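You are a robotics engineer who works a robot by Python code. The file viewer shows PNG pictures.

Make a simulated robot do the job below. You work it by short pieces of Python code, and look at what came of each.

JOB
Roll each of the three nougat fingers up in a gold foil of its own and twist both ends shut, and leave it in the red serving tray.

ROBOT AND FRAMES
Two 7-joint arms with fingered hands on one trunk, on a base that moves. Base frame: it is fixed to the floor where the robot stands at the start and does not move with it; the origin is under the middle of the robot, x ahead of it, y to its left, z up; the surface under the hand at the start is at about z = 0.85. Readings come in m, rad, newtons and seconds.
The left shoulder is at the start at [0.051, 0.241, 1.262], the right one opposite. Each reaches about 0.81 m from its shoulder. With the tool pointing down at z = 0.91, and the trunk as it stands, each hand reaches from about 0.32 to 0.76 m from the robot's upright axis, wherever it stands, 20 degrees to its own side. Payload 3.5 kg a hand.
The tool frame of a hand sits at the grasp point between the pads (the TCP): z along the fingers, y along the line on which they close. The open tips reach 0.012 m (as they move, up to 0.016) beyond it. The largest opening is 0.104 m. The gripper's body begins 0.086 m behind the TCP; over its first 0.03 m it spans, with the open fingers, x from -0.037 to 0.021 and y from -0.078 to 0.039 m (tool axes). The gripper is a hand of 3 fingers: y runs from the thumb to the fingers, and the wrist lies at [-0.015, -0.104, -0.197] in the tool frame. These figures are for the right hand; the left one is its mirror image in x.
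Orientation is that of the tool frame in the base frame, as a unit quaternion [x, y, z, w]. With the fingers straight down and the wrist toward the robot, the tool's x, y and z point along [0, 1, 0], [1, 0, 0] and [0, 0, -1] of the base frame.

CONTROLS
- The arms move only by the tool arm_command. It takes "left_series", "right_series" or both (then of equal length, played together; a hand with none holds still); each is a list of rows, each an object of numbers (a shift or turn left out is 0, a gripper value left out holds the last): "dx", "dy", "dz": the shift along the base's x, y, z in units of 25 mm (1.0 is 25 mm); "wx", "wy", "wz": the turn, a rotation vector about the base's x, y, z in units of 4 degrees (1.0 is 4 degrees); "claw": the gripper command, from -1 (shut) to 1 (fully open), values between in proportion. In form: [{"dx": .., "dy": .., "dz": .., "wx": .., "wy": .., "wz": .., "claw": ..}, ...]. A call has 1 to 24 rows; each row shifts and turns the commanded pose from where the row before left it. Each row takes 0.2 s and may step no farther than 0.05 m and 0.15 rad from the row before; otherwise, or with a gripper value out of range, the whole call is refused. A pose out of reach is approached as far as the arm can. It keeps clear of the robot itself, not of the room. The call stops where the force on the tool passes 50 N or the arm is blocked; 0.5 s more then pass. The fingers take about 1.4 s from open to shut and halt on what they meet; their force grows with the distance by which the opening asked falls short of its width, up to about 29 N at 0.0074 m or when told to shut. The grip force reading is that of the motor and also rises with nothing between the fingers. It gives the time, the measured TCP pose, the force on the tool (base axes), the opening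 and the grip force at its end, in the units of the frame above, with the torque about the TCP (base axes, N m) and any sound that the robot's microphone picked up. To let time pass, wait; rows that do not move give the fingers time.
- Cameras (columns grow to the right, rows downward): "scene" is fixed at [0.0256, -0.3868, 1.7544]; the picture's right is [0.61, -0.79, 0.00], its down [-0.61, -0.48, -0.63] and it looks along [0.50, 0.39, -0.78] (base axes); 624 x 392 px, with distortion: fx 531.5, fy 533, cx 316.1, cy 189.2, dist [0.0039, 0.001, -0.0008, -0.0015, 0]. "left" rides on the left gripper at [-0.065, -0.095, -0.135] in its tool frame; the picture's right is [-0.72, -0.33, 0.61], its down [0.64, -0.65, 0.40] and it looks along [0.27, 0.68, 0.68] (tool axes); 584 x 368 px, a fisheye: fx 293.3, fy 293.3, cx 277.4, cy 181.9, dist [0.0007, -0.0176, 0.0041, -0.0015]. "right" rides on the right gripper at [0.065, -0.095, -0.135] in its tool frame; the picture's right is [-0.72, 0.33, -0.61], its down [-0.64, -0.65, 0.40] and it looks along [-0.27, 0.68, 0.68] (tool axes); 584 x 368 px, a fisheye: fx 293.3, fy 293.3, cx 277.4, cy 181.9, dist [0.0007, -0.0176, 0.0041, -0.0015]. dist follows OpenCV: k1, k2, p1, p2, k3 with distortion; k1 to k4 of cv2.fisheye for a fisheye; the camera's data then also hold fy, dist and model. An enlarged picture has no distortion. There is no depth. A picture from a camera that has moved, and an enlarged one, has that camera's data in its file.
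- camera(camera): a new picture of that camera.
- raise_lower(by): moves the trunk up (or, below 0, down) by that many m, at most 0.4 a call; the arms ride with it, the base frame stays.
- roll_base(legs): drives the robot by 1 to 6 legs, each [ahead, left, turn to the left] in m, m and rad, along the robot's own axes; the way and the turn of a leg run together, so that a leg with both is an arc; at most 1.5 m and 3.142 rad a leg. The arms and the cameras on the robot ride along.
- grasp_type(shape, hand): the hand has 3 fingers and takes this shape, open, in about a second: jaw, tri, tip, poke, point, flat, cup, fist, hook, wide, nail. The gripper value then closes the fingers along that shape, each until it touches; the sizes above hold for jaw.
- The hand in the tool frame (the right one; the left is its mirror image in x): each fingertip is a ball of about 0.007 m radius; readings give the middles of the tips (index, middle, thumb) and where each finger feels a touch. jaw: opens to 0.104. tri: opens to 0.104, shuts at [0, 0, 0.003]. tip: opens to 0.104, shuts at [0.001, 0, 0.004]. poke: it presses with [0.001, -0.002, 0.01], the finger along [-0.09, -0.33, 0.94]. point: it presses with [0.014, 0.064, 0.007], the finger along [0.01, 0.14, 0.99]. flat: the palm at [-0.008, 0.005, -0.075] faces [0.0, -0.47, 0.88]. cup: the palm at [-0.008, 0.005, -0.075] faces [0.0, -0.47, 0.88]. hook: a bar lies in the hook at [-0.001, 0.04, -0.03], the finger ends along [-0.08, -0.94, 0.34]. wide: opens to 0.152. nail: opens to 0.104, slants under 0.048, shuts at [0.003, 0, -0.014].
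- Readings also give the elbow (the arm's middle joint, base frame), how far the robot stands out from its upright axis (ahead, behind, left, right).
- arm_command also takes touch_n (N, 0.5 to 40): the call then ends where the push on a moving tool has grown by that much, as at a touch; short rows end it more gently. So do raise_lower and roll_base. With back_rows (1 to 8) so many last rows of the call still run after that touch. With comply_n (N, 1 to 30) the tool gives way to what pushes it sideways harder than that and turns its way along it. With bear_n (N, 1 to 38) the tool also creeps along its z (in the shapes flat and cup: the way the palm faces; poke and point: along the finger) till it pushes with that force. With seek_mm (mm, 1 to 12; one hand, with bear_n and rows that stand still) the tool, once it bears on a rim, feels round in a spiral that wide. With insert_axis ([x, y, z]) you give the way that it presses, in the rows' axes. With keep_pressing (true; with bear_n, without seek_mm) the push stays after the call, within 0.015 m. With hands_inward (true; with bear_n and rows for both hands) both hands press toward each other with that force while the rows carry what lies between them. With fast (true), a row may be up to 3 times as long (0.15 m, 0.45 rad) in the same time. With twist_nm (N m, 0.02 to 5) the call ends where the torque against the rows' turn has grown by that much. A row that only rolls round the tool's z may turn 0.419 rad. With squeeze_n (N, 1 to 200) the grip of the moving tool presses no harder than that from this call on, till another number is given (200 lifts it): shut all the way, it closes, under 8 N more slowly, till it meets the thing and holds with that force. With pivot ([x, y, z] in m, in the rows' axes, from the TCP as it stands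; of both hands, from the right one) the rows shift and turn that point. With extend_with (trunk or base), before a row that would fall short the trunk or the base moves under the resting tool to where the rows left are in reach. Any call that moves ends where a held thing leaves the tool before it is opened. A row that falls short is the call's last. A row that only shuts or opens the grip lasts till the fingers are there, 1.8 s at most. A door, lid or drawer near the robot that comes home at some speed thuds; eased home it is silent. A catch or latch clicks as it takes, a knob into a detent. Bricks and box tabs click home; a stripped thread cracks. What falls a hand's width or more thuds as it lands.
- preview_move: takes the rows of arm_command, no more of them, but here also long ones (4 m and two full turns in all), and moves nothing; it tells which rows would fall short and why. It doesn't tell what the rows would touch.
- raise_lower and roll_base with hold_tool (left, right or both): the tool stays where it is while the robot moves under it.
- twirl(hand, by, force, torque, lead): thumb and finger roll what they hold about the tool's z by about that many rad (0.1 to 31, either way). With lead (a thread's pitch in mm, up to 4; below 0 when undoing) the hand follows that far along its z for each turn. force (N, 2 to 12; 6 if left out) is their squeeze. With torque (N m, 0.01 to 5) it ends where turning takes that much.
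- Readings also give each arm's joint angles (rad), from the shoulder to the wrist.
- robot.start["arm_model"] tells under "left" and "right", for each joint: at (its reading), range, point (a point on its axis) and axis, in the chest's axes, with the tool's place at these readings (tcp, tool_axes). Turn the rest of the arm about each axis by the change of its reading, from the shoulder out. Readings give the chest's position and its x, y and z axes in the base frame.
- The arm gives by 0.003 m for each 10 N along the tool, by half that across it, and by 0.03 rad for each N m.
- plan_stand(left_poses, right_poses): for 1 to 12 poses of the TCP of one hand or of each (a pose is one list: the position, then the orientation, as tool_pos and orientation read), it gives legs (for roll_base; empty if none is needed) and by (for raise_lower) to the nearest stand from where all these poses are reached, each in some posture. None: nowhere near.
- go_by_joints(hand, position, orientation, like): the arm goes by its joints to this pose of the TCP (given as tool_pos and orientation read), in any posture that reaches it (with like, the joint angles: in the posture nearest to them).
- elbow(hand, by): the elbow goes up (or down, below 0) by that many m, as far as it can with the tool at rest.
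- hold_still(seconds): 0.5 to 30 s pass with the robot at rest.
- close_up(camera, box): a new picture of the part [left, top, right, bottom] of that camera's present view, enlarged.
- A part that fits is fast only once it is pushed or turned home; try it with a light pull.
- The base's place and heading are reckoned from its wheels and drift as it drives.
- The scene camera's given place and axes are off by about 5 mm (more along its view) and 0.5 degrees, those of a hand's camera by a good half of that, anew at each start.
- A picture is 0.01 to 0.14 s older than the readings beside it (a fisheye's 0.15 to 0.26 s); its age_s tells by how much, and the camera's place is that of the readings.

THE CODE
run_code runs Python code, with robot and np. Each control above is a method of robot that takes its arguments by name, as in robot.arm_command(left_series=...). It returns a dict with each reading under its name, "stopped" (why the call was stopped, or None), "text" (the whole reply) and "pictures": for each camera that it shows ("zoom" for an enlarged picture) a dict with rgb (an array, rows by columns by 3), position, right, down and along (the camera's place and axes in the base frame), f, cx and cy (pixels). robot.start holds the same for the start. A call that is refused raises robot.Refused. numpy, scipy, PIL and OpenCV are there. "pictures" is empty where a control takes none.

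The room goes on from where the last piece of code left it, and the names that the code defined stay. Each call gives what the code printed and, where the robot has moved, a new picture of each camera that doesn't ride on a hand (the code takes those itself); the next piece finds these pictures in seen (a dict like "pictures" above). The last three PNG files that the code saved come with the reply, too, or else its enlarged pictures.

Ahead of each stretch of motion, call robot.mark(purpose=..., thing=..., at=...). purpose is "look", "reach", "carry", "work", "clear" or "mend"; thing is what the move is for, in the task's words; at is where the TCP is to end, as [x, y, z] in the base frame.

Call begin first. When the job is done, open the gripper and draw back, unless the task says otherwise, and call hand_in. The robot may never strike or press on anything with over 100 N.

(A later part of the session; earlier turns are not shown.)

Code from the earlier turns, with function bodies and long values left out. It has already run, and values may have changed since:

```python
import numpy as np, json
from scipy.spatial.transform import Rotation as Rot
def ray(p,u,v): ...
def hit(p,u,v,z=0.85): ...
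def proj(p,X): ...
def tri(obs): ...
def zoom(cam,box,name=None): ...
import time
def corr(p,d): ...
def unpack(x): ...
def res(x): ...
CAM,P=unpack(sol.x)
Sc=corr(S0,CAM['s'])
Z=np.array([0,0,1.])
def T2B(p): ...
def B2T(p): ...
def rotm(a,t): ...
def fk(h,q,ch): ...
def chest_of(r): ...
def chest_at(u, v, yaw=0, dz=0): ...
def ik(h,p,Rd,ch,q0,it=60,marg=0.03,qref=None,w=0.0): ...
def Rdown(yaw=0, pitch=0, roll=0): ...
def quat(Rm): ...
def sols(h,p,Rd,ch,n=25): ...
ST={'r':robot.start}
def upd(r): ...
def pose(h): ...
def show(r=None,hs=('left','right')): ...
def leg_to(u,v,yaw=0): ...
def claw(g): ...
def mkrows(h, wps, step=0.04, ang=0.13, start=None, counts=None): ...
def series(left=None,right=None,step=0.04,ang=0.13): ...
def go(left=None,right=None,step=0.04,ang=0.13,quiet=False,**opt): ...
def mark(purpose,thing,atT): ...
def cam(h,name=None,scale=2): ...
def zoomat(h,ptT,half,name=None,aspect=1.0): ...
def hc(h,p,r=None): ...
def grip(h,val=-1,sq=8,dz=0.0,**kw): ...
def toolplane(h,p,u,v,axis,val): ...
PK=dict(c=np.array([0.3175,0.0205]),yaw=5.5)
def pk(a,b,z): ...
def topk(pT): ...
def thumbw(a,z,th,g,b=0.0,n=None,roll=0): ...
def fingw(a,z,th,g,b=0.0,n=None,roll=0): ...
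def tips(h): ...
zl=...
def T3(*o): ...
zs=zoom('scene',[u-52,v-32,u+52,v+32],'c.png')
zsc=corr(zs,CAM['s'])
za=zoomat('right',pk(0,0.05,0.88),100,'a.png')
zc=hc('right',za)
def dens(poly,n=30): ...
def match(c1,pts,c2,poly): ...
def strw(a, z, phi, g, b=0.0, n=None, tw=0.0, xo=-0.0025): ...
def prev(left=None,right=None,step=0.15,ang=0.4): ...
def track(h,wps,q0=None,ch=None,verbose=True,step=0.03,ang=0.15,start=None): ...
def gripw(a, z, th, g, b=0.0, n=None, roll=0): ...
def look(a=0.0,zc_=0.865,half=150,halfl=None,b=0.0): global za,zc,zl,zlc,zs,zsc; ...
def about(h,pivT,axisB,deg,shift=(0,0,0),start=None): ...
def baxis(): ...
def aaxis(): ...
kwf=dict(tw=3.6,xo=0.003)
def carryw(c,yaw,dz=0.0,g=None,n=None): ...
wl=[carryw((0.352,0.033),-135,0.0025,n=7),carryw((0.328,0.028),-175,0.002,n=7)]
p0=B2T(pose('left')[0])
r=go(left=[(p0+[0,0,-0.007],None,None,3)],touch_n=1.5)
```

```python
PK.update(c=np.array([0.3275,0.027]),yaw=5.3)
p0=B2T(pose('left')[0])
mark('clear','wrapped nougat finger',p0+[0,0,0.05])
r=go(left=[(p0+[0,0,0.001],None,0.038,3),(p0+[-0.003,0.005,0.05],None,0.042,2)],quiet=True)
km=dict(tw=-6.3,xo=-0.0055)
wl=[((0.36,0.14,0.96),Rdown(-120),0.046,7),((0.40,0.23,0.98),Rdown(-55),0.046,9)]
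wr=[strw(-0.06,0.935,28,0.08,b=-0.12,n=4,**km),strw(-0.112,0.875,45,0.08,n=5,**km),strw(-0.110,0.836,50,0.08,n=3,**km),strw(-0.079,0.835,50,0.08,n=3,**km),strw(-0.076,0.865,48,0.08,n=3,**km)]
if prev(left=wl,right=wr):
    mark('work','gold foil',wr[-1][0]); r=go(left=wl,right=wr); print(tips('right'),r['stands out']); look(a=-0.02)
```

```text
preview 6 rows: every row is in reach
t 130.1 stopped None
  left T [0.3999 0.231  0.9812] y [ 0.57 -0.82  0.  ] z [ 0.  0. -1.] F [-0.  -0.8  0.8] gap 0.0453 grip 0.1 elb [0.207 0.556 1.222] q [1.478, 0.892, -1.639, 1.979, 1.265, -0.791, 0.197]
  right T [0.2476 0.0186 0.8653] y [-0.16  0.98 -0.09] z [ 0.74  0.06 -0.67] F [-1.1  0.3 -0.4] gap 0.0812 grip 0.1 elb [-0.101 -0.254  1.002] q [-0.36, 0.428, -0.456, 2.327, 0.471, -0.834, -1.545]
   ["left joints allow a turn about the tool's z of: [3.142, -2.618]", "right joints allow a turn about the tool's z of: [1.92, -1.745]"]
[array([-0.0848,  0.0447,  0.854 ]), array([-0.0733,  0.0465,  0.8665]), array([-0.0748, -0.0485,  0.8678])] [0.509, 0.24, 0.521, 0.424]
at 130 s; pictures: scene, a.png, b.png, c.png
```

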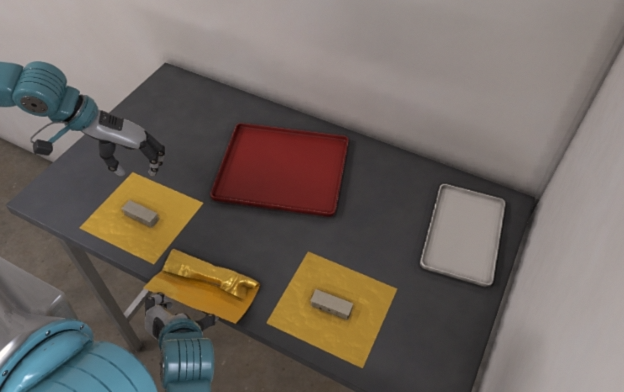

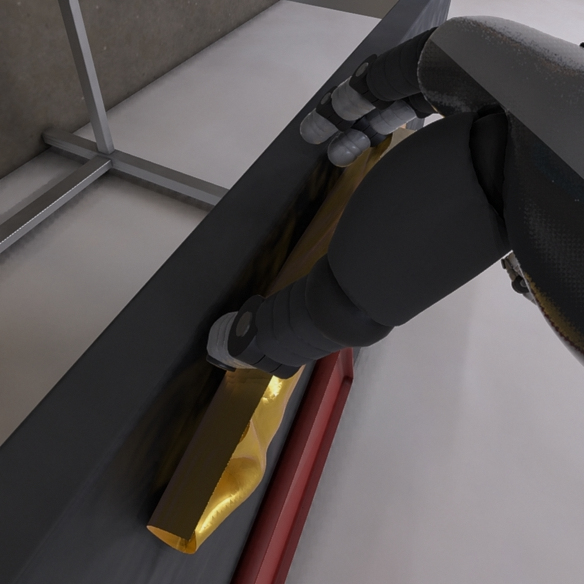

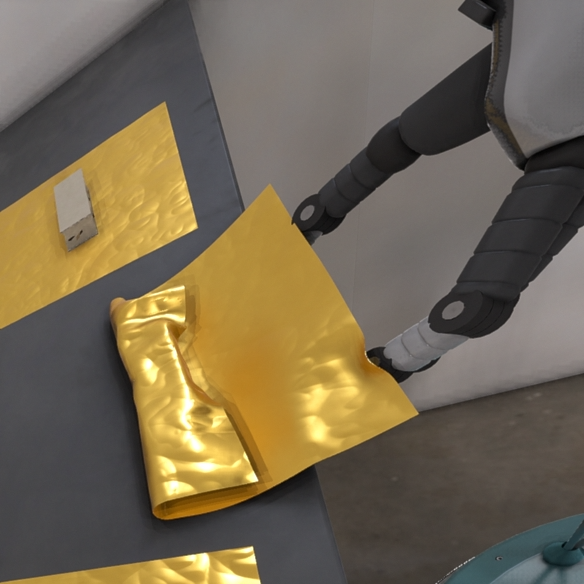

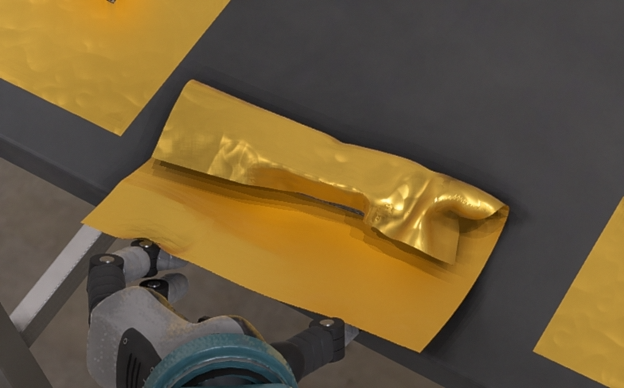

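```python
wr=[strw(-0.058,0.887,44,0.08,n=3,**km),strw(-0.035,0.901,35,0.08,n=3,**km),strw(-0.008,0.904,27,0.08,n=3,**km)]
if prev(right=wr):
    mark('work','gold foil',wr[-1][0]); r=go(right=wr); print(tips('right'),r['stands out']); look(a=-0.0,zc_=0.88)
```

```text
preview 3 rows: every row is in reach
t 132.4 stopped None
  right T [0.3112 0.0246 0.9046] y [-0.19  0.98 -0.05] z [ 0.45  0.04 -0.89] F [-0.   0.5  1.1] gap 0.0812 grip 0.1 elb [ 0.035 -0.218  0.976] q [0.15, 0.297, -0.414, 2.197, 0.738, -1.475, -1.246]
   ["right joints allow a turn about the tool's z of: [0.873, -3.491]"]
[array([-0.0247,  0.0449,  0.8959]), array([-0.0094,  0.0465,  0.9035]), array([-0.0104, -0.0485,  0.9046])] [0.509, 0.24, 0.521, 0.384]
at 132 s; pictures: scene, a.png, b.png, c.png
```

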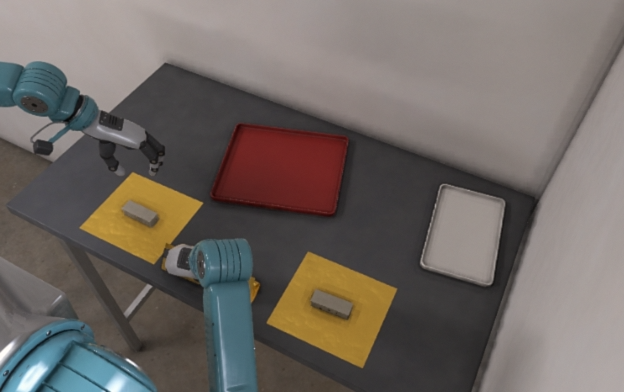

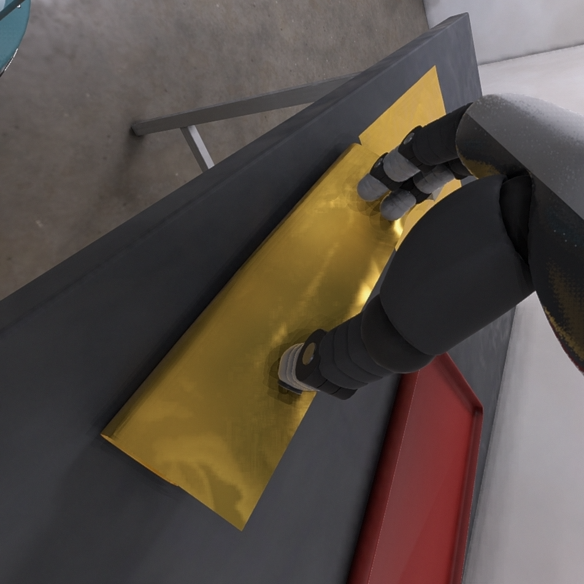

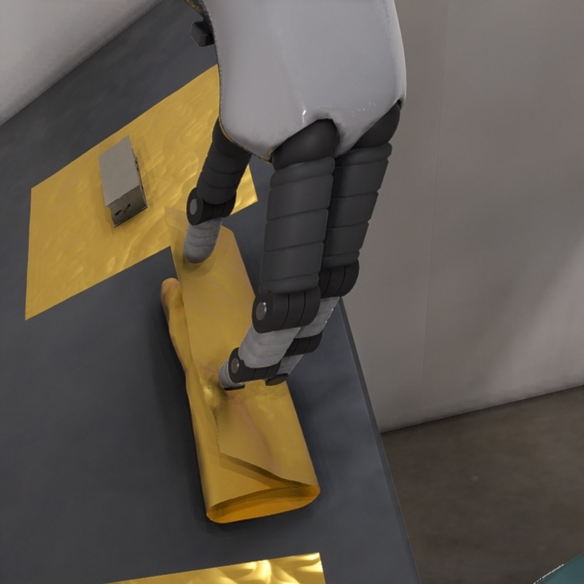

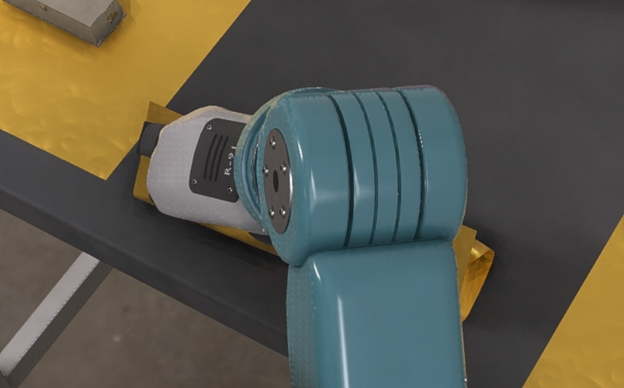

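```python
print('corner R',T3((zc,243,531),(zlc,166,210)),T3((zc,243,531),(zsc,477,231)))
print('corner L',T3((zlc,219,453),(zsc,151,101)))
print('near bend L',T3((zlc,320,490),(zsc,134,196)),T3((zlc,320,490),(zc,356,142)))
print('near bend R',T3((zc,101,435),(zsc,467,321)))
print('near bottom',[topk(B2T(hit(zc,u,v,.855))) for u,v in [(101,435),(170,350),(240,268),(300,202),(350,146)]])
print('far bend',topk(B2T(hit(zlc,207,512,.857))),topk(B2T(hit(zlc,186,385,.857))),topk(B2T(hit(zlc,162,290,.86))))
```

```text
corner R (array([-0.0004, -0.0952,  0.9056]), [0.0021, 0.0021]) (array([-0.0005, -0.0964,  0.908 ]), [0.0002, 0.0002])
corner L (array([0.0033, 0.0925, 0.9085]), [0.0007, 0.0007])
near bend L (array([-0.028 ,  0.0949,  0.8611]), [0.0005, 0.0005]) (array([-0.0271,  0.0944,  0.8609]), [0.0015, 0.0015])
near bend R (array([-0.0222, -0.096 ,  0.8532]), [0.0009, 0.0009])
near bottom [array([-0.0226, -0.0955,  0.855 ]), array([-0.0242, -0.0644,  0.855 ]), array([-0.0248, -0.0213,  0.855 ]), array([-0.0238,  0.0308,  0.855 ]), array([-0.023 ,  0.0944,  0.855 ])]
far bend [0.0178 0.0882 0.857 ] [ 0.0139 -0.0005  0.857 ] [ 0.0145 -0.0861  0.86  ]
at 132 s; pictures: none, as the robot has not moved
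```

```python
wr=[strw(0.002,0.892,20,0.076,n=2,**km),strw(0.008,0.882,10,0.072,n=3,**km),strw(0.017,0.879,3,0.072,n=3,**kwf),strw(0.0225,0.873,-3,0.072,n=2,**kwf),strw(0.023,0.8645,-6,0.072,n=2,**kwf)]
if prev(right=wr):
    mark('work','gold foil',wr[-1][0]); r=go(right=wr); print(tips('right'),r['stands out']); look(a=-0.0,zc_=0.865)
```

```text
preview 5 rows: every row is in reach
t 135.2 stopped None
  right T [0.354  0.0289 0.8669] y [-0.03  1.   -0.01] z [-0.1  -0.01 -0.99] F [ 0.2 -0.1 -0.5] gap 0.0727 grip 0.1 elb [ 0.15  -0.192  1.006] q [0.531, 0.22, -0.483, 1.58, 1.011, -1.623, -0.956]
   ["right joints allow a turn about the tool's z of: [1.571, -2.443]"]
[array([0.0232, 0.0428, 0.8638]), array([0.04  , 0.0416, 0.8612]), array([ 0.023 , -0.0445,  0.8646])] [0.509, 0.24, 0.521, 0.362]
at 135 s; pictures: scene, a.png, b.png, c.png
```

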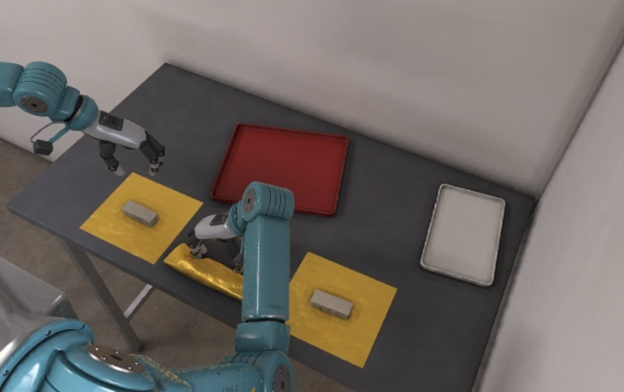

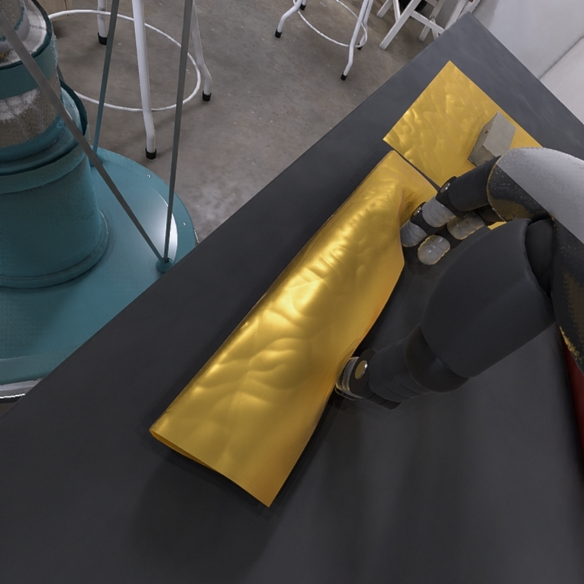

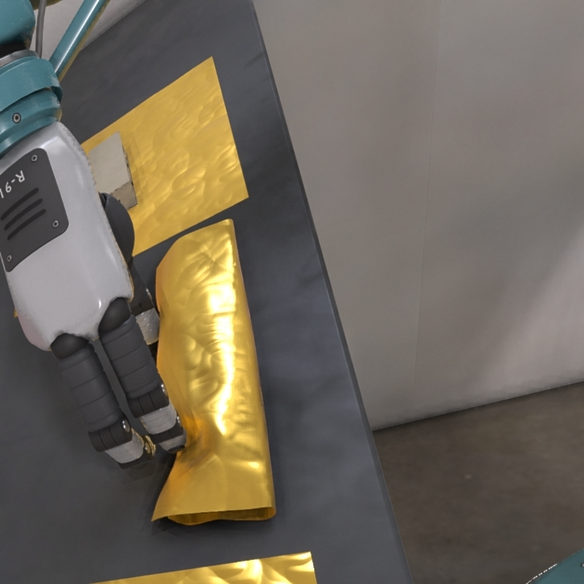

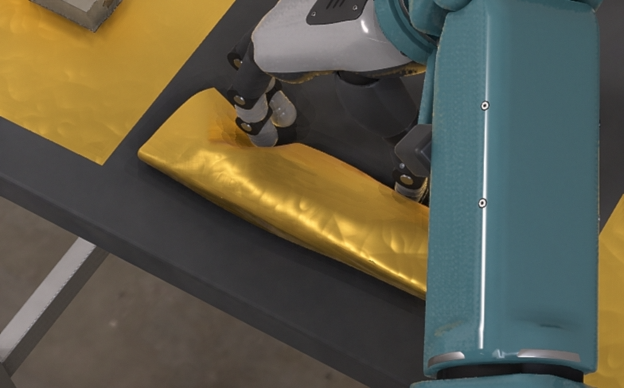

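```python
CH=chest_of(ST['r'])
def axisd(psi,el):
    psi,el=np.radians([psi,el]); return T2B([np.cos(psi)*np.cos(el),np.sin(psi)*np.cos(el),np.sin(el)])
def Rtw(d,rho):
    # z along d; rho=0: y up (fingers on top, thumb below)
    y=Z-d*(d@Z); y/=np.linalg.norm(y); R_=np.stack([np.cross(y,d),y,d],1); return R_@rotm(Z,np.radians(rho))
def rollrange(h,pT,d,q0,rho0=0,stepd=10,emax=0.002):
    p=T2B(pT); q,e,pts=ik(h,p,Rtw(d,rho0),CH,q0,it=100)
    if e>emax: return None
    out={rho0:(q,B2T(pts[3]))}
    for s in(1,-1):
        qq=q; rho=rho0
        while abs(rho-rho0)<400:
            q2,e,pts=ik(h,p,Rtw(d,rho+s*stepd),CH,qq,it=30)
            if e>emax or np.abs(q2-qq).max()>0.6: break
            rho+=s*stepd; qq=q2; out[rho]=(qq,B2T(pts[3]))
    return out
q0=np.array([0.3,0.4,-0.6,1.9,-0.3,-0.3,0.3])
t0=time.time()
for C in[(0.42,0.10,1.06),(0.48,0.10,1.06),(0.45,0.16,1.10),(0.45,0.10,1.15)]:
  for psi,el in[(90,0),(65,0),(45,0),(25,0),(65,-25),(45,-25),(25,-25)]:
    d=axisd(psi,el); pT=np.array(C)-0.07*B2T(d); o=rollrange('right',pT,d,q0)
    if o is None: print(C,psi,el,None); continue
    ks=sorted(o); el_=np.array([o[k][1] for k in ks]); qs=np.array([o[k][0] for k in ks])
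    print(C,psi,el,ks[0],ks[-1],'elb v',el_[:,1].min().round(2),el_[:,1].max().round(2),'z',el_[:,2].min().round(2),'|q6|min',np.abs(qs[:,5]).min().round(2),'q5',qs[:,4].min().round(1),qs[:,4].max().round(1),'q7',qs[:,6].min().round(1),qs[:,6].max().round(1))
print(time.time()-t0)
```

```text
(0.42, 0.1, 1.06) 90 0 -400 270 elb v -0.38 -0.2 z 1.06 |q6|min 0.04 q5 -2.8 2.8 q7 -2.8 2.9
(0.42, 0.1, 1.06) 65 0 -380 210 elb v -0.37 -0.05 z 0.96 |q6|min 0.02 q5 -2.8 1.1 q7 -2.9 2.9
(0.42, 0.1, 1.06) 45 0 -190 210 elb v -0.37 -0.02 z 0.97 |q6|min 0.02 q5 -2.8 0.6 q7 0.2 2.9
(0.42, 0.1, 1.06) 25 0 -240 170 elb v -0.37 -0.01 z 0.97 |q6|min 0.03 q5 -1.2 2.7 q7 -1.4 0.5
(0.42, 0.1, 1.06) 65 -25 -250 130 elb v -0.37 -0.03 z 0.96 |q6|min 0.08 q5 -2.8 0.6 q7 -0.3 1.5
(0.42, 0.1, 1.06) 45 -25 -280 140 elb v -0.38 -0.02 z 0.96 |q6|min 0.03 q5 -2.8 0.0 q7 0.5 2.0
(0.42, 0.1, 1.06) 25 -25 -290 130 elb v -0.37 -0.01 z 0.96 |q6|min 0.25 q5 -1.3 1.3 q7 -2.3 2.3
(0.48, 0.1, 1.06) 90 0 None
(0.48, 0.1, 1.06) 65 0 -390 220 elb v -0.35 -0.07 z 0.96 |q6|min 0.01 q5 -2.8 1.1 q7 -2.9 2.9
(0.48, 0.1, 1.06) 45 0 -200 220 elb v -0.35 -0.02 z 0.96 |q6|min 0.04 q5 -2.8 0.7 q7 0.2 2.9
(0.48, 0.1, 1.06) 25 0 -260 170 elb v -0.36 -0.02 z 0.96 |q6|min 0.06 q5 -1.2 2.8 q7 -1.7 0.6
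(0.48, 0.1, 1.06) 65 -25 -250 140 elb v -0.35 -0.05 z 0.97 |q6|min 0.01 q5 -2.8 0.7 q7 0.0 1.7
(0.48, 0.1, 1.06) 45 -25 -270 140 elb v -0.36 -0.02 z 0.96 |q6|min 0.02 q5 -2.8 0.1 q7 0.5 2.0
(0.48, 0.1, 1.06) 25 -25 -140 140 elb v -0.36 -0.01 z 0.96 |q6|min 0.07 q5 -1.1 0.7 q7 -0.5 2.5
(0.45, 0.16, 1.1) 90 0 -40 270 elb v -0.32 -0.14 z 1.07 |q6|min 0.08 q5 -0.1 2.6 q7 0.6 3.0
(0.45, 0.16, 1.1) 65 0 -220 210 elb v -0.33 -0.03 z 0.96 |q6|min 0.05 q5 -2.8 0.9 q7 0.0 2.9
(0.45, 0.16, 1.1) 45 0 -260 200 elb v -0.34 -0.02 z 0.96 |q6|min 0.03 q5 -2.8 0.4 q7 0.3 2.9
(0.45, 0.16, 1.1) 25 0 -250 180 elb v -0.32 -0.01 z 0.96 |q6|min 0.02 q5 -0.9 2.8 q7 -1.7 0.4
(0.45, 0.16, 1.1) 65 -25 -260 130 elb v -0.34 -0.02 z 0.97 |q6|min 0.02 q5 -2.8 0.6 q7 0.1 1.7
(0.45, 0.16, 1.1) 45 -25 -300 130 elb v -0.34 -0.01 z 0.96 |q6|min 0.02 q5 -2.8 0.2 q7 0.3 2.1
(0.45, 0.16, 1.1) 25 -25 -320 110 elb v -0.31 -0.01 z 0.96 |q6|min 0.42 q5 -1.3 1.5 q7 -2.9 2.2
(0.45, 0.1, 1.15) 90 0 -400 260 elb v -0.38 -0.2 z 1.1 |q6|min 0.02 q5 -2.8 2.8 q7 -2.6 2.9
(0.45, 0.1, 1.15) 65 0 -240 190 elb v -0.37 -0.03 z 0.96 |q6|min 0.0 q5 -2.8 1.0 q7 -0.4 2.9
(0.45, 0.1, 1.15) 45 0 -210 120 elb v -0.38 -0.02 z 0.96 |q6|min 0.01 q5 -2.7 0.2 q7 0.4 1.8
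(0.45, 0.1, 1.15) 25 0 -270 170 elb v -0.37 -0.01 z 0.96 |q6|min 0.03 q5 -0.7 2.7 q7 -1.8 0.4
(0.45, 0.1, 1.15) 65 -25 -270 160 elb v -0.38 -0.12 z 1.0 |q6|min 0.1 q5 -2.8 1.0 q7 -0.3 2.9
(0.45, 0.1, 1.15) 45 -25 -280 50 elb v -0.38 -0.08 z 0.97 |q6|min 0.02 q5 -2.7 0.4 q7 0.4 1.1
(0.45, 0.1, 1.15) 25 -25 -330 100 elb v -0.36 -0.01 z 0.96 |q6|min 0.48 q5 -1.1 1.6 q7 -2.8 1.8
4.367525339126587
at 135 s; pictures: none, as the robot has not moved
```

```python
def Rhold(d,tau,flip):
    l=np.cross(Z,d); l/=np.linalg.norm(l); dn=np.cross(l,d)
    z=np.cos(np.radians(tau))*l+np.sin(np.radians(tau))*dn; x=-d
    return np.stack([x,np.cross(z,x),z],1)@rotm(Z,-np.pi*flip)
def pv(left=None,right=None):
    kw={}
    for h,w in(('left',left),('right',right)):
        if w: kw[h+'_series']=mkrows(h,[(x[0],x[1],None,1) for x in w])[0]
    n=max(len(v) for v in kw.values())
    for v in kw.values(): v+=[dict(dx=0.0)]*(n-len(v))
    t=robot.preview_move(**kw)['text']; return ' | '.join(l for l in t.split('\n') if 'fingertips' not in l)
for C,psi,el in [((0.45,0.12,1.06),-45,0),((0.45,0.10,1.06),-55,0),((0.42,0.10,1.08),-45,-15),((0.45,0.10,1.08),-35,0),((0.42,0.10,1.08),-65,0)]:
    C=np.array(C); d=axisd(psi,el); pT=C-0.08*B2T(d)
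    wl=[(pT-0.05*B2T(d),Rtw(d,-20))]+[(pT,Rtw(d,rho)) for rho in range(-90,361,30)]
    print(C,psi,el); print('  L',list(range(-90,361,30)),pv(left=wl))
    wr=[((0.33,0.03,0.93),Rdown(5)),((0.39,0.05,1.0),Rhold(d,50,0.4)),(C,Rhold(d,10,0.75)),(C,Rhold(d,0,1)),(C,Rhold(d,30,1)),(C,Rhold(d,60,1)),(C,Rhold(d,60,0.5)),(C,Rhold(d,90,0)),(C,Rhold(d,45,0)),(C,Rhold(d,0,0))]
    print('  R',pv(right=wr))
```

```text
[0.45 0.12 1.06] -45 0
  L [-90, -60, -30, 0, 30, 60, 90, 120, 150, 180, 210, 240, 270, 300, 330, 360] left hand would fall short: row 16, 17 (row 16: joint 3, 6, 7 at its end (1 is at the shoulder); short by 0.001 m and 0.367 rad; another posture of the arm reaches the last pose; with extend_with the robot looks for a place from which the rows are in reach)
  R every row is in reach
[0.45 0.1  1.06] -55 0
  L [-90, -60, -30, 0, 30, 60, 90, 120, 150, 180, 210, 240, 270, 300, 330, 360] left hand would fall short: row 16, 17 (row 16: joint 3, 7 at its end (1 is at the shoulder); short by 0.002 m and 0.157 rad; another posture of the arm reaches the last pose; with extend_with the robot looks for a place from which the rows are in reach)
  R every row is in reach
[0.42 0.1  1.08] -45 -15
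  L [-90, -60, -30, 0, 30, 60, 90, 120, 150, 180, 210, 240, 270, 300, 330, 360] left hand would fall short: row 13, 14, 15, 16, 17 (row 13: joint 4 at its end (1 is at the shoulder); short by 0.002 m and 0.524 rad; another posture of the arm reaches the last pose; with extend_with the robot looks for a place from which the rows are in reach)
  R every row is in reach
[0.45 0.1  1.08] -35 0
  L [-90, -60, -30, 0, 30, 60, 90, 120, 150, 180, 210, 240, 270, 300, 330, 360] left hand would fall short: row 14, 15, 16, 17 (row 14: joint 3, 6 at its end (1 is at the shoulder); short by 0.001 m and 0.192 rad; another posture of the arm reaches the last pose; with extend_with the robot looks for a place from which the rows are in reach)
  R every row is in reach
[0.42 0.1  1.08] -65 0
  L [-90, -60, -30, 0, 30, 60, 90, 120, 150, 180, 210, 240, 270, 300, 330, 360] every row is in reach
  R every row is in reach
at 135 s; pictures: scene
```

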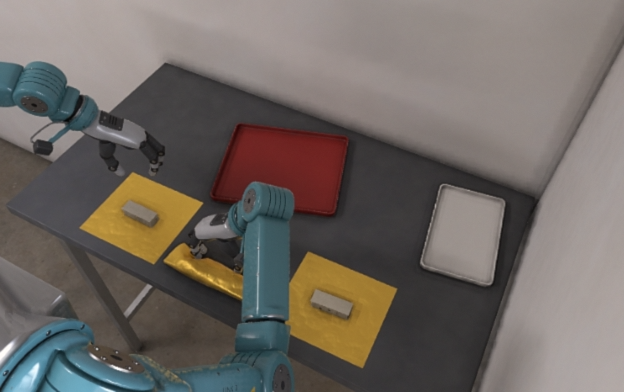

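```python
wr=[strw(0.028,0.90,0,0.072,n=2,**kwf),gripw(-0.002,0.905,0,0.052,b=0.001,n=12)]
if prev(right=wr):
    mark('reach','wrapped nougat finger',gripw(0,0.8625,0,0.04)[0]); r=go(right=wr); print(tips('right'),r['stands out']); look()
```

```text
preview 5 rows: every row is in reach
t 138.6 stopped None
  right T [0.3248 0.0313 0.9086] y [1.   0.09 0.  ] z [ 0.    0.01 -1.  ] F [0.3 0.8 0.1] gap 0.0518 grip 0.0 elb [ 0.066 -0.183  0.97 ] q [0.243, 0.209, -0.738, 2.218, -0.136, -1.676, 0.658]
   ["right joints allow a turn about the tool's z of: [0.698, -4.363]"]
[array([0.0308, 0.0102, 0.9049]), array([ 0.0308, -0.0069,  0.9046]), array([-0.0361,  0.0043,  0.9057])] [0.509, 0.24, 0.521, 0.356]
at 139 s; pictures: scene, a.png, b.png, c.png
```

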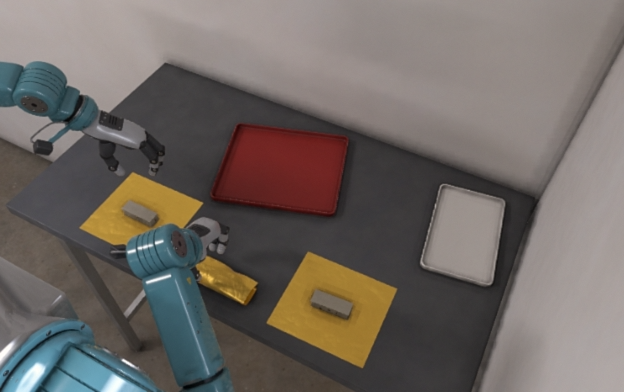

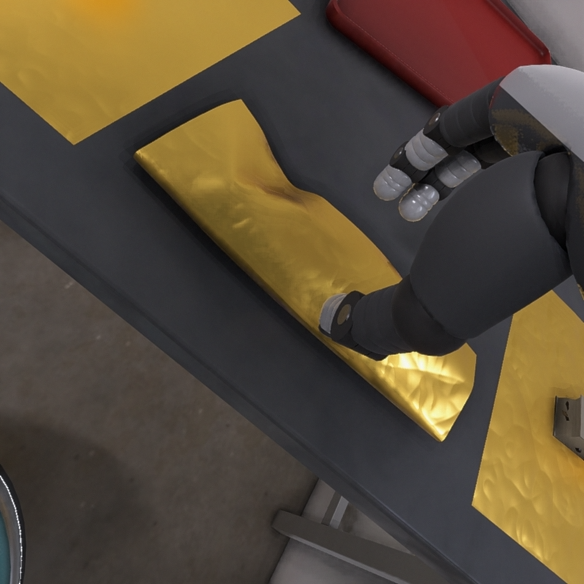

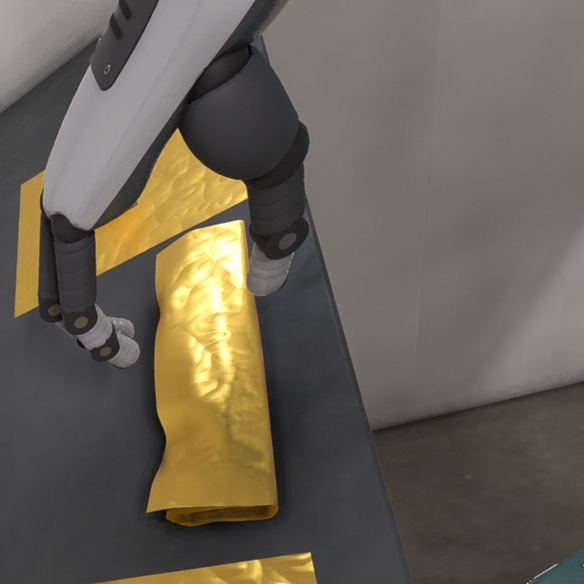

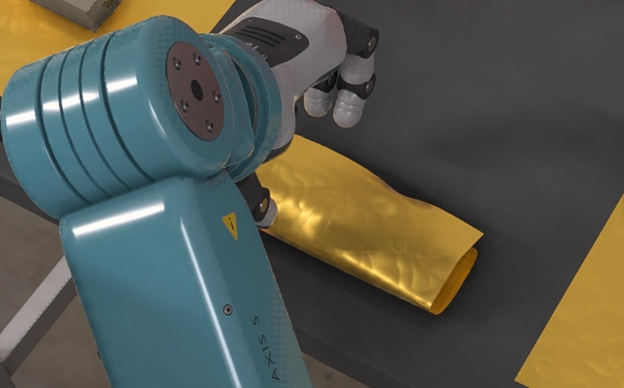

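```python
print('corner L',T3((zc,241,98),(zlc,146,513)),'corner R',T3((zc,467,342),(zsc,484,234)),T3((zlc,156,255),(zsc,484,234)))
print('near bend L',T3((zc,135,154),(zlc,278,512)),'near bend R',T3((zc,443,441),(zsc,436,314)))
match(zc,[(265,140),(293,185),(325,200),(360,230),(395,270)],zlc,[(146,513),(158,475),(166,438),(157,410),(154,360),(159,315),(156,255)])
print('near bottom',[topk(B2T(hit(zc,u,v,.856))) for u,v in [(200,227),(260,285),(310,330),(380,392)]])
```

```text
corner L (array([0.0412, 0.0879, 0.8694]), [0.0015, 0.0015]) corner R (array([ 0.0133, -0.092 ,  0.8651]), [0.0007, 0.0007]) (array([ 0.0079, -0.095 ,  0.8739]), [0.0005, 0.0005])
near bend L (array([-0.0119,  0.1018,  0.8616]), [0.0022, 0.0022]) near bend R (array([-0.0377, -0.0901,  0.8658]), [0.0005, 0.0005])
(265, 140) [([161.0, 462.0], [0.0277, 0.0652, 0.875])] 0.0
(293, 185) [([165.0, 435.0], [0.0247, 0.0404, 0.8645])] 0.0001
(325, 200) [([157.0, 405.0], [0.0247, 0.0239, 0.8717])] 0.0
(360, 230) [([155.0, 370.0], [0.0219, 0.0007, 0.8741])] 0.0001
(395, 270) [([157.0, 334.0], [0.0167, -0.0272, 0.8734])] 0.0001
near bottom [array([-0.0169,  0.0616,  0.856 ]), array([-0.0228,  0.0252,  0.856 ]), array([-0.0267, -0.0063,  0.856 ]), array([-0.0323, -0.0533,  0.856 ])]
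at 139 s; pictures: none, as the robot has not moved
```

```python
c=pk(-0.001,0.002,0)[:2]; PK.update(c=c,yaw=-2.6)
wr=[gripw(-0.004,0.888,0,0.043,b=0.001,n=3),gripw(-0.0055,0.8625,0,0.043,b=0.001,n=5)]
r=go(right=wr,touch_n=2.5); print(tips('right'))
if not r['stopped']:
    r=grip('right',sq=9); print(tips('right'))
look()
```

```text
t 140.7 stopped None
  right T [0.3215 0.0282 0.8663] y [ 1.   -0.04  0.  ] z [ 0.   -0.01 -1.  ] F [ 0.6 -0.6 -0.2] gap 0.0433 grip 0.1 elb [ 0.053 -0.185  0.968] q [0.202, 0.218, -0.808, 2.107, -0.26, -1.606, 0.824]
   ["right joints allow a turn about the tool's z of: [0.524, -4.538]"]
[array([0.0245, 0.0045, 0.8625]), array([ 0.0237, -0.0115,  0.8629]), array([-0.0336, -0.0017,  0.8637])]
t 141.4 stopped None
  right T [0.3215 0.0284 0.8666] y [ 1.   -0.04  0.  ] z [ 0.   -0.01 -1.  ] F [ 0.5 -0.4  0.1] gap 0.0301 grip 0.1 elb [ 0.053 -0.185  0.968] q [0.202, 0.216, -0.806, 2.107, -0.26, -1.606, 0.824]
   ["right joints allow a turn about the tool's z of: [0.524, -4.538]"]
[array([0.0161, 0.0063, 0.863 ]), array([ 0.0152, -0.0119,  0.8632]), array([-0.0278, -0.0005,  0.8636])]
at 143 s; pictures: scene, a.png, b.png, c.png
```

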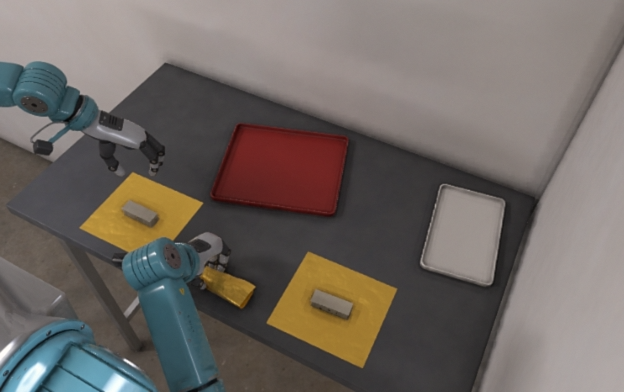

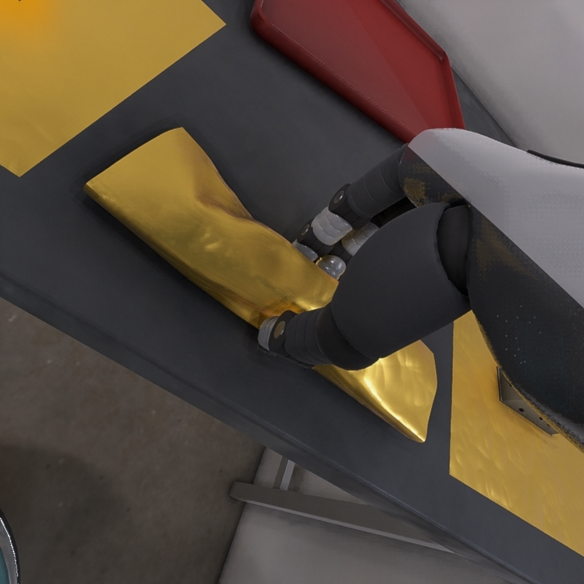

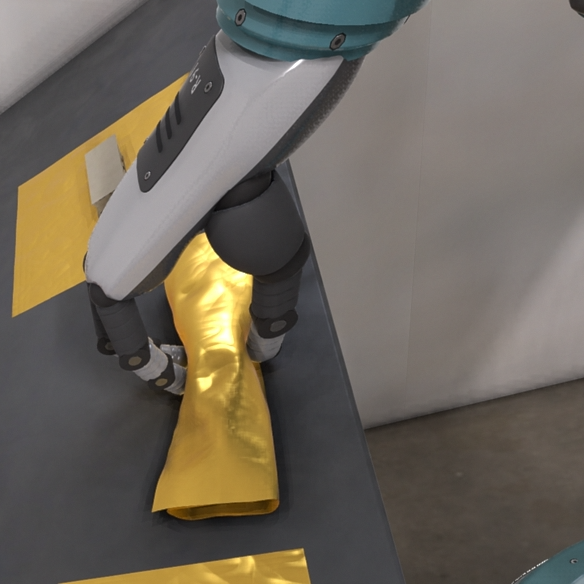

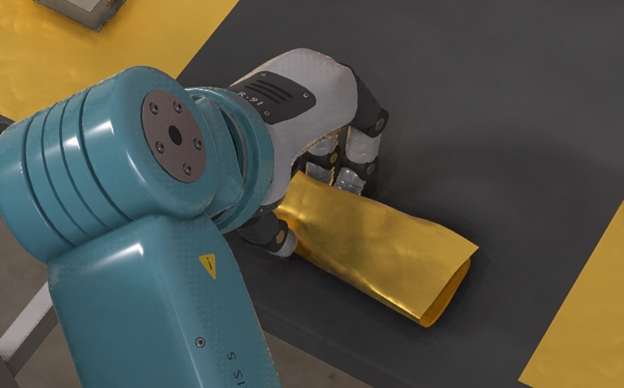

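```python
r=upd(robot.hold_still(seconds=0.5)); show(r,['right']); print(r['right_fingertips'])
def intool(h,X): 
    pp,Rm=pose(h); return (Rm.T@(X-pp)).round(4)
def TT(*o,h='right'):
    X,e=tri(list(o)); return intool(h,X),e
print('corner L',TT((zc,182,127),(zlc,152,511)),'near bend L',TT((zc,85,185),(zlc,280,503)))
print('corner R',TT((zc,421,340),(zsc,479,249)),'near bend R',TT((zc,424,443),(zsc,424,326)))
```

```text
t 143.2 stopped None
  right T [0.3216 0.0285 0.8668] y [ 1.   -0.04  0.  ] z [ 0.   -0.01 -1.  ] F [1.  0.7 1.7] gap 0.0171 grip 9.3 elb [ 0.053 -0.185  0.968] q [0.204, 0.216, -0.808, 2.108, -0.26, -1.607, 0.822]
   ['right_touch: [-, -, [0.0, -0.0166, 0.0041]]']
[[0.0066, 0.0151, 0.0049], [-0.011, 0.0159, 0.0049], [0.0003, -0.0242, 0.0044]]
corner L (array([0.0908, 0.0303, 0.0025]), [0.0002, 0.0002]) near bend L (array([ 0.0973, -0.0237,  0.0023]), [0.001, 0.001])
corner R (array([-0.0883,  0.027 ,  0.0075]), [0.0037, 0.0037]) near bend R (array([-0.0926, -0.0271, -0.0001]), [0.0018, 0.0018])
at 143 s; pictures: scene
```

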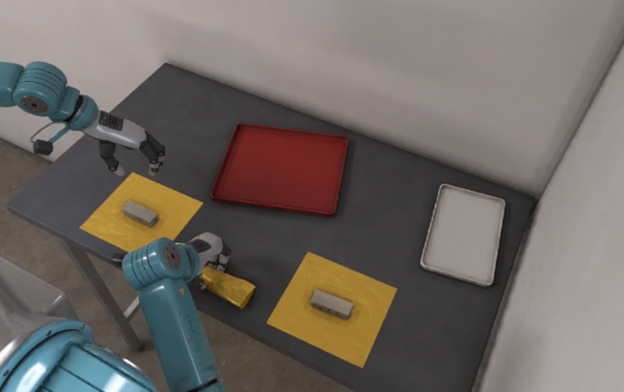

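```python
C=np.array([0.42,0.10,1.08]); D=axisd(-65,0); DT=B2T(D)
NT=np.array([0.001,-0.0043,0.0073])
def holdw(tau,flip,c=None,n=None,g=None):
    Rm=Rhold(D,tau,flip); w=((C if c is None else np.array(c))-B2T(Rm@NT),Rm,g)
    return w if n is None else w+(n,)
def twistw(dist,rho,g=None,n=None,off=(0,0,0)):
    w=(C-dist*DT+np.array(off),Rtw(D,rho),g)
    return w if n is None else w+(n,)
p0=B2T(pose('right')[0])
wr=[(p0+[0.005,0,0.04],None,None,2),holdw(60,0.25,(0.37,0.04,0.99),n=7),holdw(30,0.62,(0.41,0.07,1.06),n=9),holdw(20,1,n=9)]
wl=[((0.39,0.26,1.02),Rdown(-60,15),0.046,3),twistw(0.17,-30,0.05,n=11),twistw(0.135,-90,0.05,n=9)]
print(pv(left=[wl[0],wl[1],wl[2],wl[2]],right=wr))
kw,gs=series(wl,wr)
for k,v in kw.items(): print(k,len(v),max(np.radians(4*np.linalg.norm([x.get('wx',0),x.get('wy',0),x.get('wz',0)])) for x in v))
```

```text
every row is in reach
left_series 27 0.12510631382390505
right_series 27 0.19284827250352873
at 143 s; pictures: scene
```

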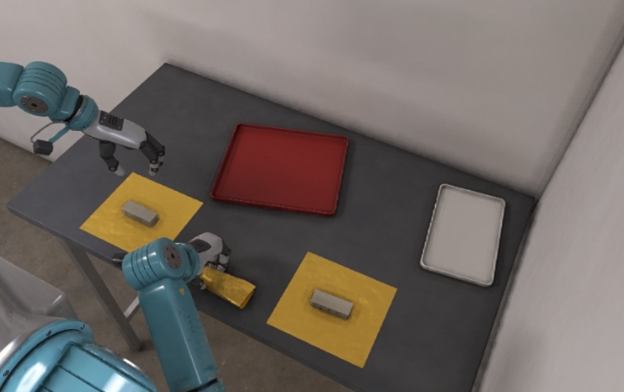

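```python
def resample(h,wps,step,ang,N=None):
    p0,R0_=pose(h); g0=ST.get('g'+h,0.104); segs=[]
    for w in wps:
        p1=T2B(w[0]) if w[0] is not None else p0; R1=w[1] if w[1] is not None else R0_; g1=w[2] if len(w)>2 and w[2] is not None else g0
        rv=Rot.from_matrix(R1@R0_.T).as_rotvec(); c=max(np.linalg.norm(p1-p0)/step,np.linalg.norm(rv)/ang,abs(g1-g0)/0.014,1e-6)
        segs.append((p0,R0_,g0,p1,rv,g1,c)); p0,R0_,g0=p1,R1,g1
    tot=sum(s[6] for s in segs)
    if N is None: return int(np.ceil(tot))
    out=[]; cum=np.cumsum([0]+[s[6] for s in segs]); useg=any(len(w)>2 and w[2] is not None for w in wps)
    for i in range(1,N+1):
        t=tot*i/N; k=min(len(segs)-1,np.searchsorted(cum,t-1e-9)-1); s=segs[k]; f=(t-cum[k])/s[6]
        out.append((B2T(s[0]+(s[3]-s[0])*f),Rot.from_rotvec(s[4]*f).as_matrix()@s[1],s[2]+(s[5]-s[2])*f if useg else None,1))
    return out
def flow(left=None,right=None,step=0.04,ang=0.145,**opt):
    N=max(resample(h,w,step,ang) for h,w in(('left',left),('right',right)) if w)
    return go(left=resample('left',left,step,ang,N) if left else None,right=resample('right',right,step,ang,N) if right else None,**opt)
def lookC(pt=None,size=0.11):
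    global za,zl,zs,zc,zlc,zsc
    pt=C if pt is None else np.array(pt)
    for h in('right','left'):
        pp,Rm=pose(h); d=np.linalg.norm(pp+Rm@np.array([0.065 if h=='right' else -0.065,-0.095,-0.135])-T2B(pt))
        try: z=zoomat(h,pt,min(170,max(50,293*size/d)),'a.png' if h=='right' else 'b.png')
        except Exception as e: print(h,e); continue
        if h=='right': za=z; zc=hc(h,z)
        else: zl=z; zlc=hc(h,z)
    u,v=proj(Sc,T2B(pt))[0]; zs=zoom('scene',[u-85,v-53,u+85,v+53],'c.png'); zsc=corr(zs,CAM['s'])
mark('carry','wrapped nougat finger',holdw(20,1)[0])
r=flow(left=wl,right=wr); print(r['stands out'],r['right_fingertips']); lookC(C-0.03*DT)
```

```text
t 149.8 stopped None
  left T [0.3643 0.2233 1.0803] y [ 0.9   0.43 -0.  ] z [ 0.43 -0.9   0.  ] F [-0.   0.3  0. ] gap 0.049 grip 0.0 elb [-0.008  0.558  1.047] q [-0.068, 0.834, -0.482, 2.363, 2.541, 0.396, -0.37]
  right T [0.4124 0.097  1.0781] y [-0.31 -0.15 -0.94] z [ 0.85  0.4  -0.34] F [-0.2  0.1 -0.1] gap 0.0159 grip 8.9 elb [ 0.283 -0.233  1.241] q [1.58, 0.401, -1.564, 2.126, 0.937, -1.433, -1.824]
   ['right_touch: [[0.0063, 0.0088, 0.004], -, [-0.0008, -0.0174, 0.0051]]', "left joints allow a turn about the tool's z of: [3.665, -0.349]", "right joints allow a turn about the tool's z of: [2.967, -2.094]"]
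[0.491, 0.24, 0.528, 0.385] [[0.0057, 0.0165, 0.0044], [-0.0104, 0.0152, 0.0046], [-0.0012, -0.025, 0.0038]]
at 150 s; pictures: scene, a.png, b.png, c.png
```

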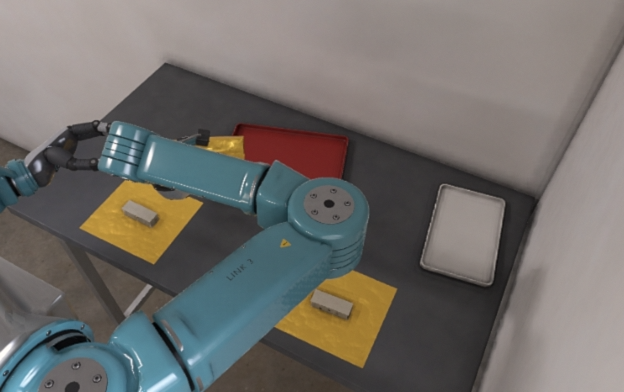

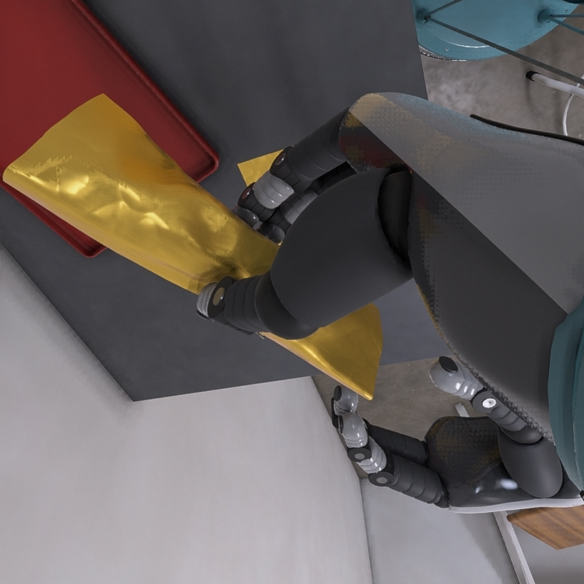

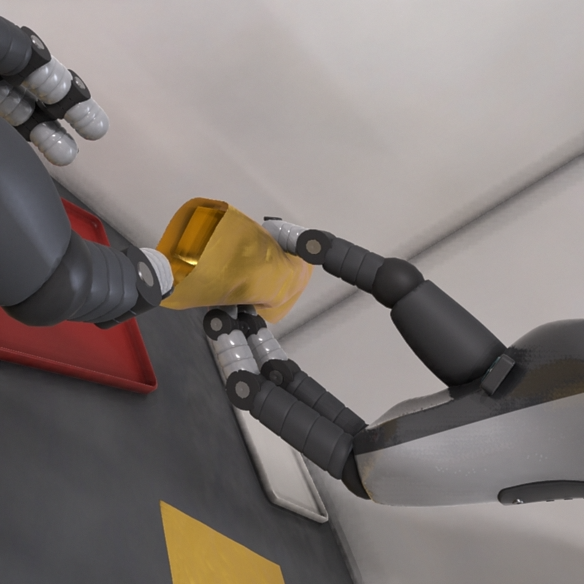

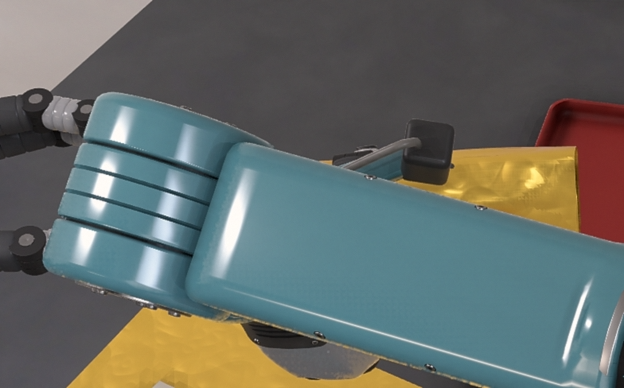

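```python
rh=list(range(-90,361,20))
print(rh[:23]); print(pv(left=[twistw(0.078,x) for x in rh[:24]]))
CH=chest_of(ST['r'])
o=rollrange('left',C-0.078*DT,D,ST['r']['left_joint angles'],rho0=-90)
for k in sorted(o)[::3]: print(k,o[k][0].round(2),o[k][1].round(2))
```

```text
[-90, -70, -50, -30, -10, 10, 30, 50, 70, 90, 110, 130, 150, 170, 190, 210, 230, 250, 270, 290, 310, 330, 350]
every row is in reach
-110 [ 0.55  0.91 -1.06  2.38  2.83  0.8  -0.11] [0.1  0.56 1.09]
-80 [ 0.09  0.64 -0.63  2.23  2.36  0.38 -0.47] [0.02 0.51 1.01]
-50 [-0.11  0.03 -0.09  2.02  1.96 -0.51 -0.8 ] [-0.04  0.35  0.96]
-20 [ 0.02 -0.07  0.06  1.8   2.13 -0.98 -1.37] [0.01 0.32 0.96]
10 [ 0.19 -0.02  0.1   1.63  2.16 -1.31 -1.78] [0.06 0.34 0.97]
40 [ 0.33  0.05  0.08  1.54  2.09 -1.56 -2.14] [0.1  0.36 0.98]
70 [ 0.44  0.12  0.04  1.56  1.95 -1.7  -2.47] [0.13 0.38 0.99]
100 [ 0.49  0.19 -0.02  1.69  1.77 -1.76 -2.78] [0.14 0.4  1.  ]
at 150 s; pictures: scene
```

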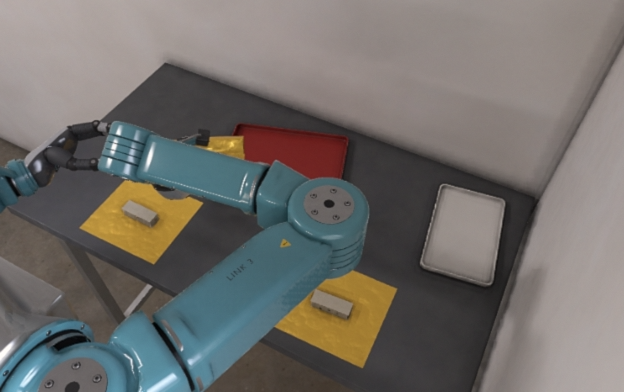

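```python
print('bend',TT((zc,372,400),(zlc,207,198),h='left'),TT((zc,372,400),(zlc,207,198)))
print('corner',TT((zc,379,305),(zlc,160,306),h='left'))
pp,Rm=pose('right'); print('nougat centre in left frame',intool('left',pp+Rm@NT))
for uv in [(207,198),(229,203),(215,235),(195,268),(160,306),(190,198),(172,220),(157,248)]:
    print(uv,toolplane('left',zlc,*uv,2,0.045).round(4))
print(ST['r']['left_fingertips'])
```

```text
bend (array([-0.0205, -0.0054,  0.0416]), [0.0, 0.0]) (array([-0.0931, -0.0233, -0.0033]), [0.0, 0.0])
corner (array([ 0.0212, -0.0257,  0.0504]), [0.0002, 0.0002])
nougat centre in left frame [ 0.0008 -0.0021  0.1358]
(207, 198) [-0.0197 -0.0037  0.045 ]
(229, 203) [-0.026  -0.0107  0.045 ]
(215, 235) [-0.0146 -0.0178  0.045 ]
(195, 268) [-0.0011 -0.0237  0.045 ]
(160, 306) [ 0.0188 -0.0279  0.045 ]
(190, 198) [-0.0137  0.0008  0.045 ]
(172, 220) [-0.0023 -0.0023  0.045 ]
(157, 248) [ 0.0092 -0.0082  0.045 ]
[[-0.0058, 0.0311, 0.0052], [0.0112, 0.0316, 0.0038], [0.0003, -0.0322, 0.0032]]
at 150 s; pictures: none, as the robot has not moved
```

```python
def axis_state():
    pp,Rm=pose('right'); return B2T(pp+Rm@NT)
Cact=axis_state(); OFF=Cact-C; print(OFF)
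yl=B2T(Rtw(D,-90)[:,1])
wl=[twistw(0.11,-90,0.060,3,OFF-0.007*yl),twistw(0.078,-90,0.060,3,OFF-0.007*yl),twistw(0.078,-90,0.026,4,OFF-0.004*yl),twistw(0.078,-90,0.012,2,OFF)]
mark('reach','end of the foil',wl[-1][0])
r=go(left=wl,quiet=True,squeeze_n=12)
r=upd(robot.arm_command(left_series=[dict(claw=-1),dict(dx=0),dict(dx=0),dict(dx=0)],squeeze_n=12)); ST['gleft']=0; show(); print(r['left_fingertips'])
lookC(C-0.05*DT,0.07)
```

```text
[ 0.0004 -0.0004 -0.0003]
t 156.0 stopped None
  left T [0.386  0.168  1.0793] y [ 0.91  0.42 -0.  ] z [ 0.42 -0.91  0.  ] F [ 0.5 -0.8  0.6] gap 0.0074 grip 11.8 elb [0.039 0.522 1.022] q [0.164, 0.7, -0.703, 2.286, 2.592, 0.518, -0.485]
  right T [0.4136 0.0984 1.0788] y [-0.3  -0.14 -0.94] z [ 0.85  0.4  -0.34] F [ 0.6  0.2 -0.8] gap 0.0159 grip 9.0 elb [ 0.283 -0.233  1.241] q [1.578, 0.401, -1.564, 2.124, 0.937, -1.431, -1.822]
   ['right_touch: [[0.0063, 0.0105, 0.0042], [-0.011, 0.0087, 0.004], [-0.0017, -0.0167, 0.0049]]', "left joints allow a turn about the tool's z of: [3.665, -0.349]"]
[[-0.0055, 0.0082, 0.0027], [0.0107, 0.007, 0.0016], [-0.0015, -0.005, 0.0012]]
at 156 s; pictures: scene, a.png, b.png, c.png
```

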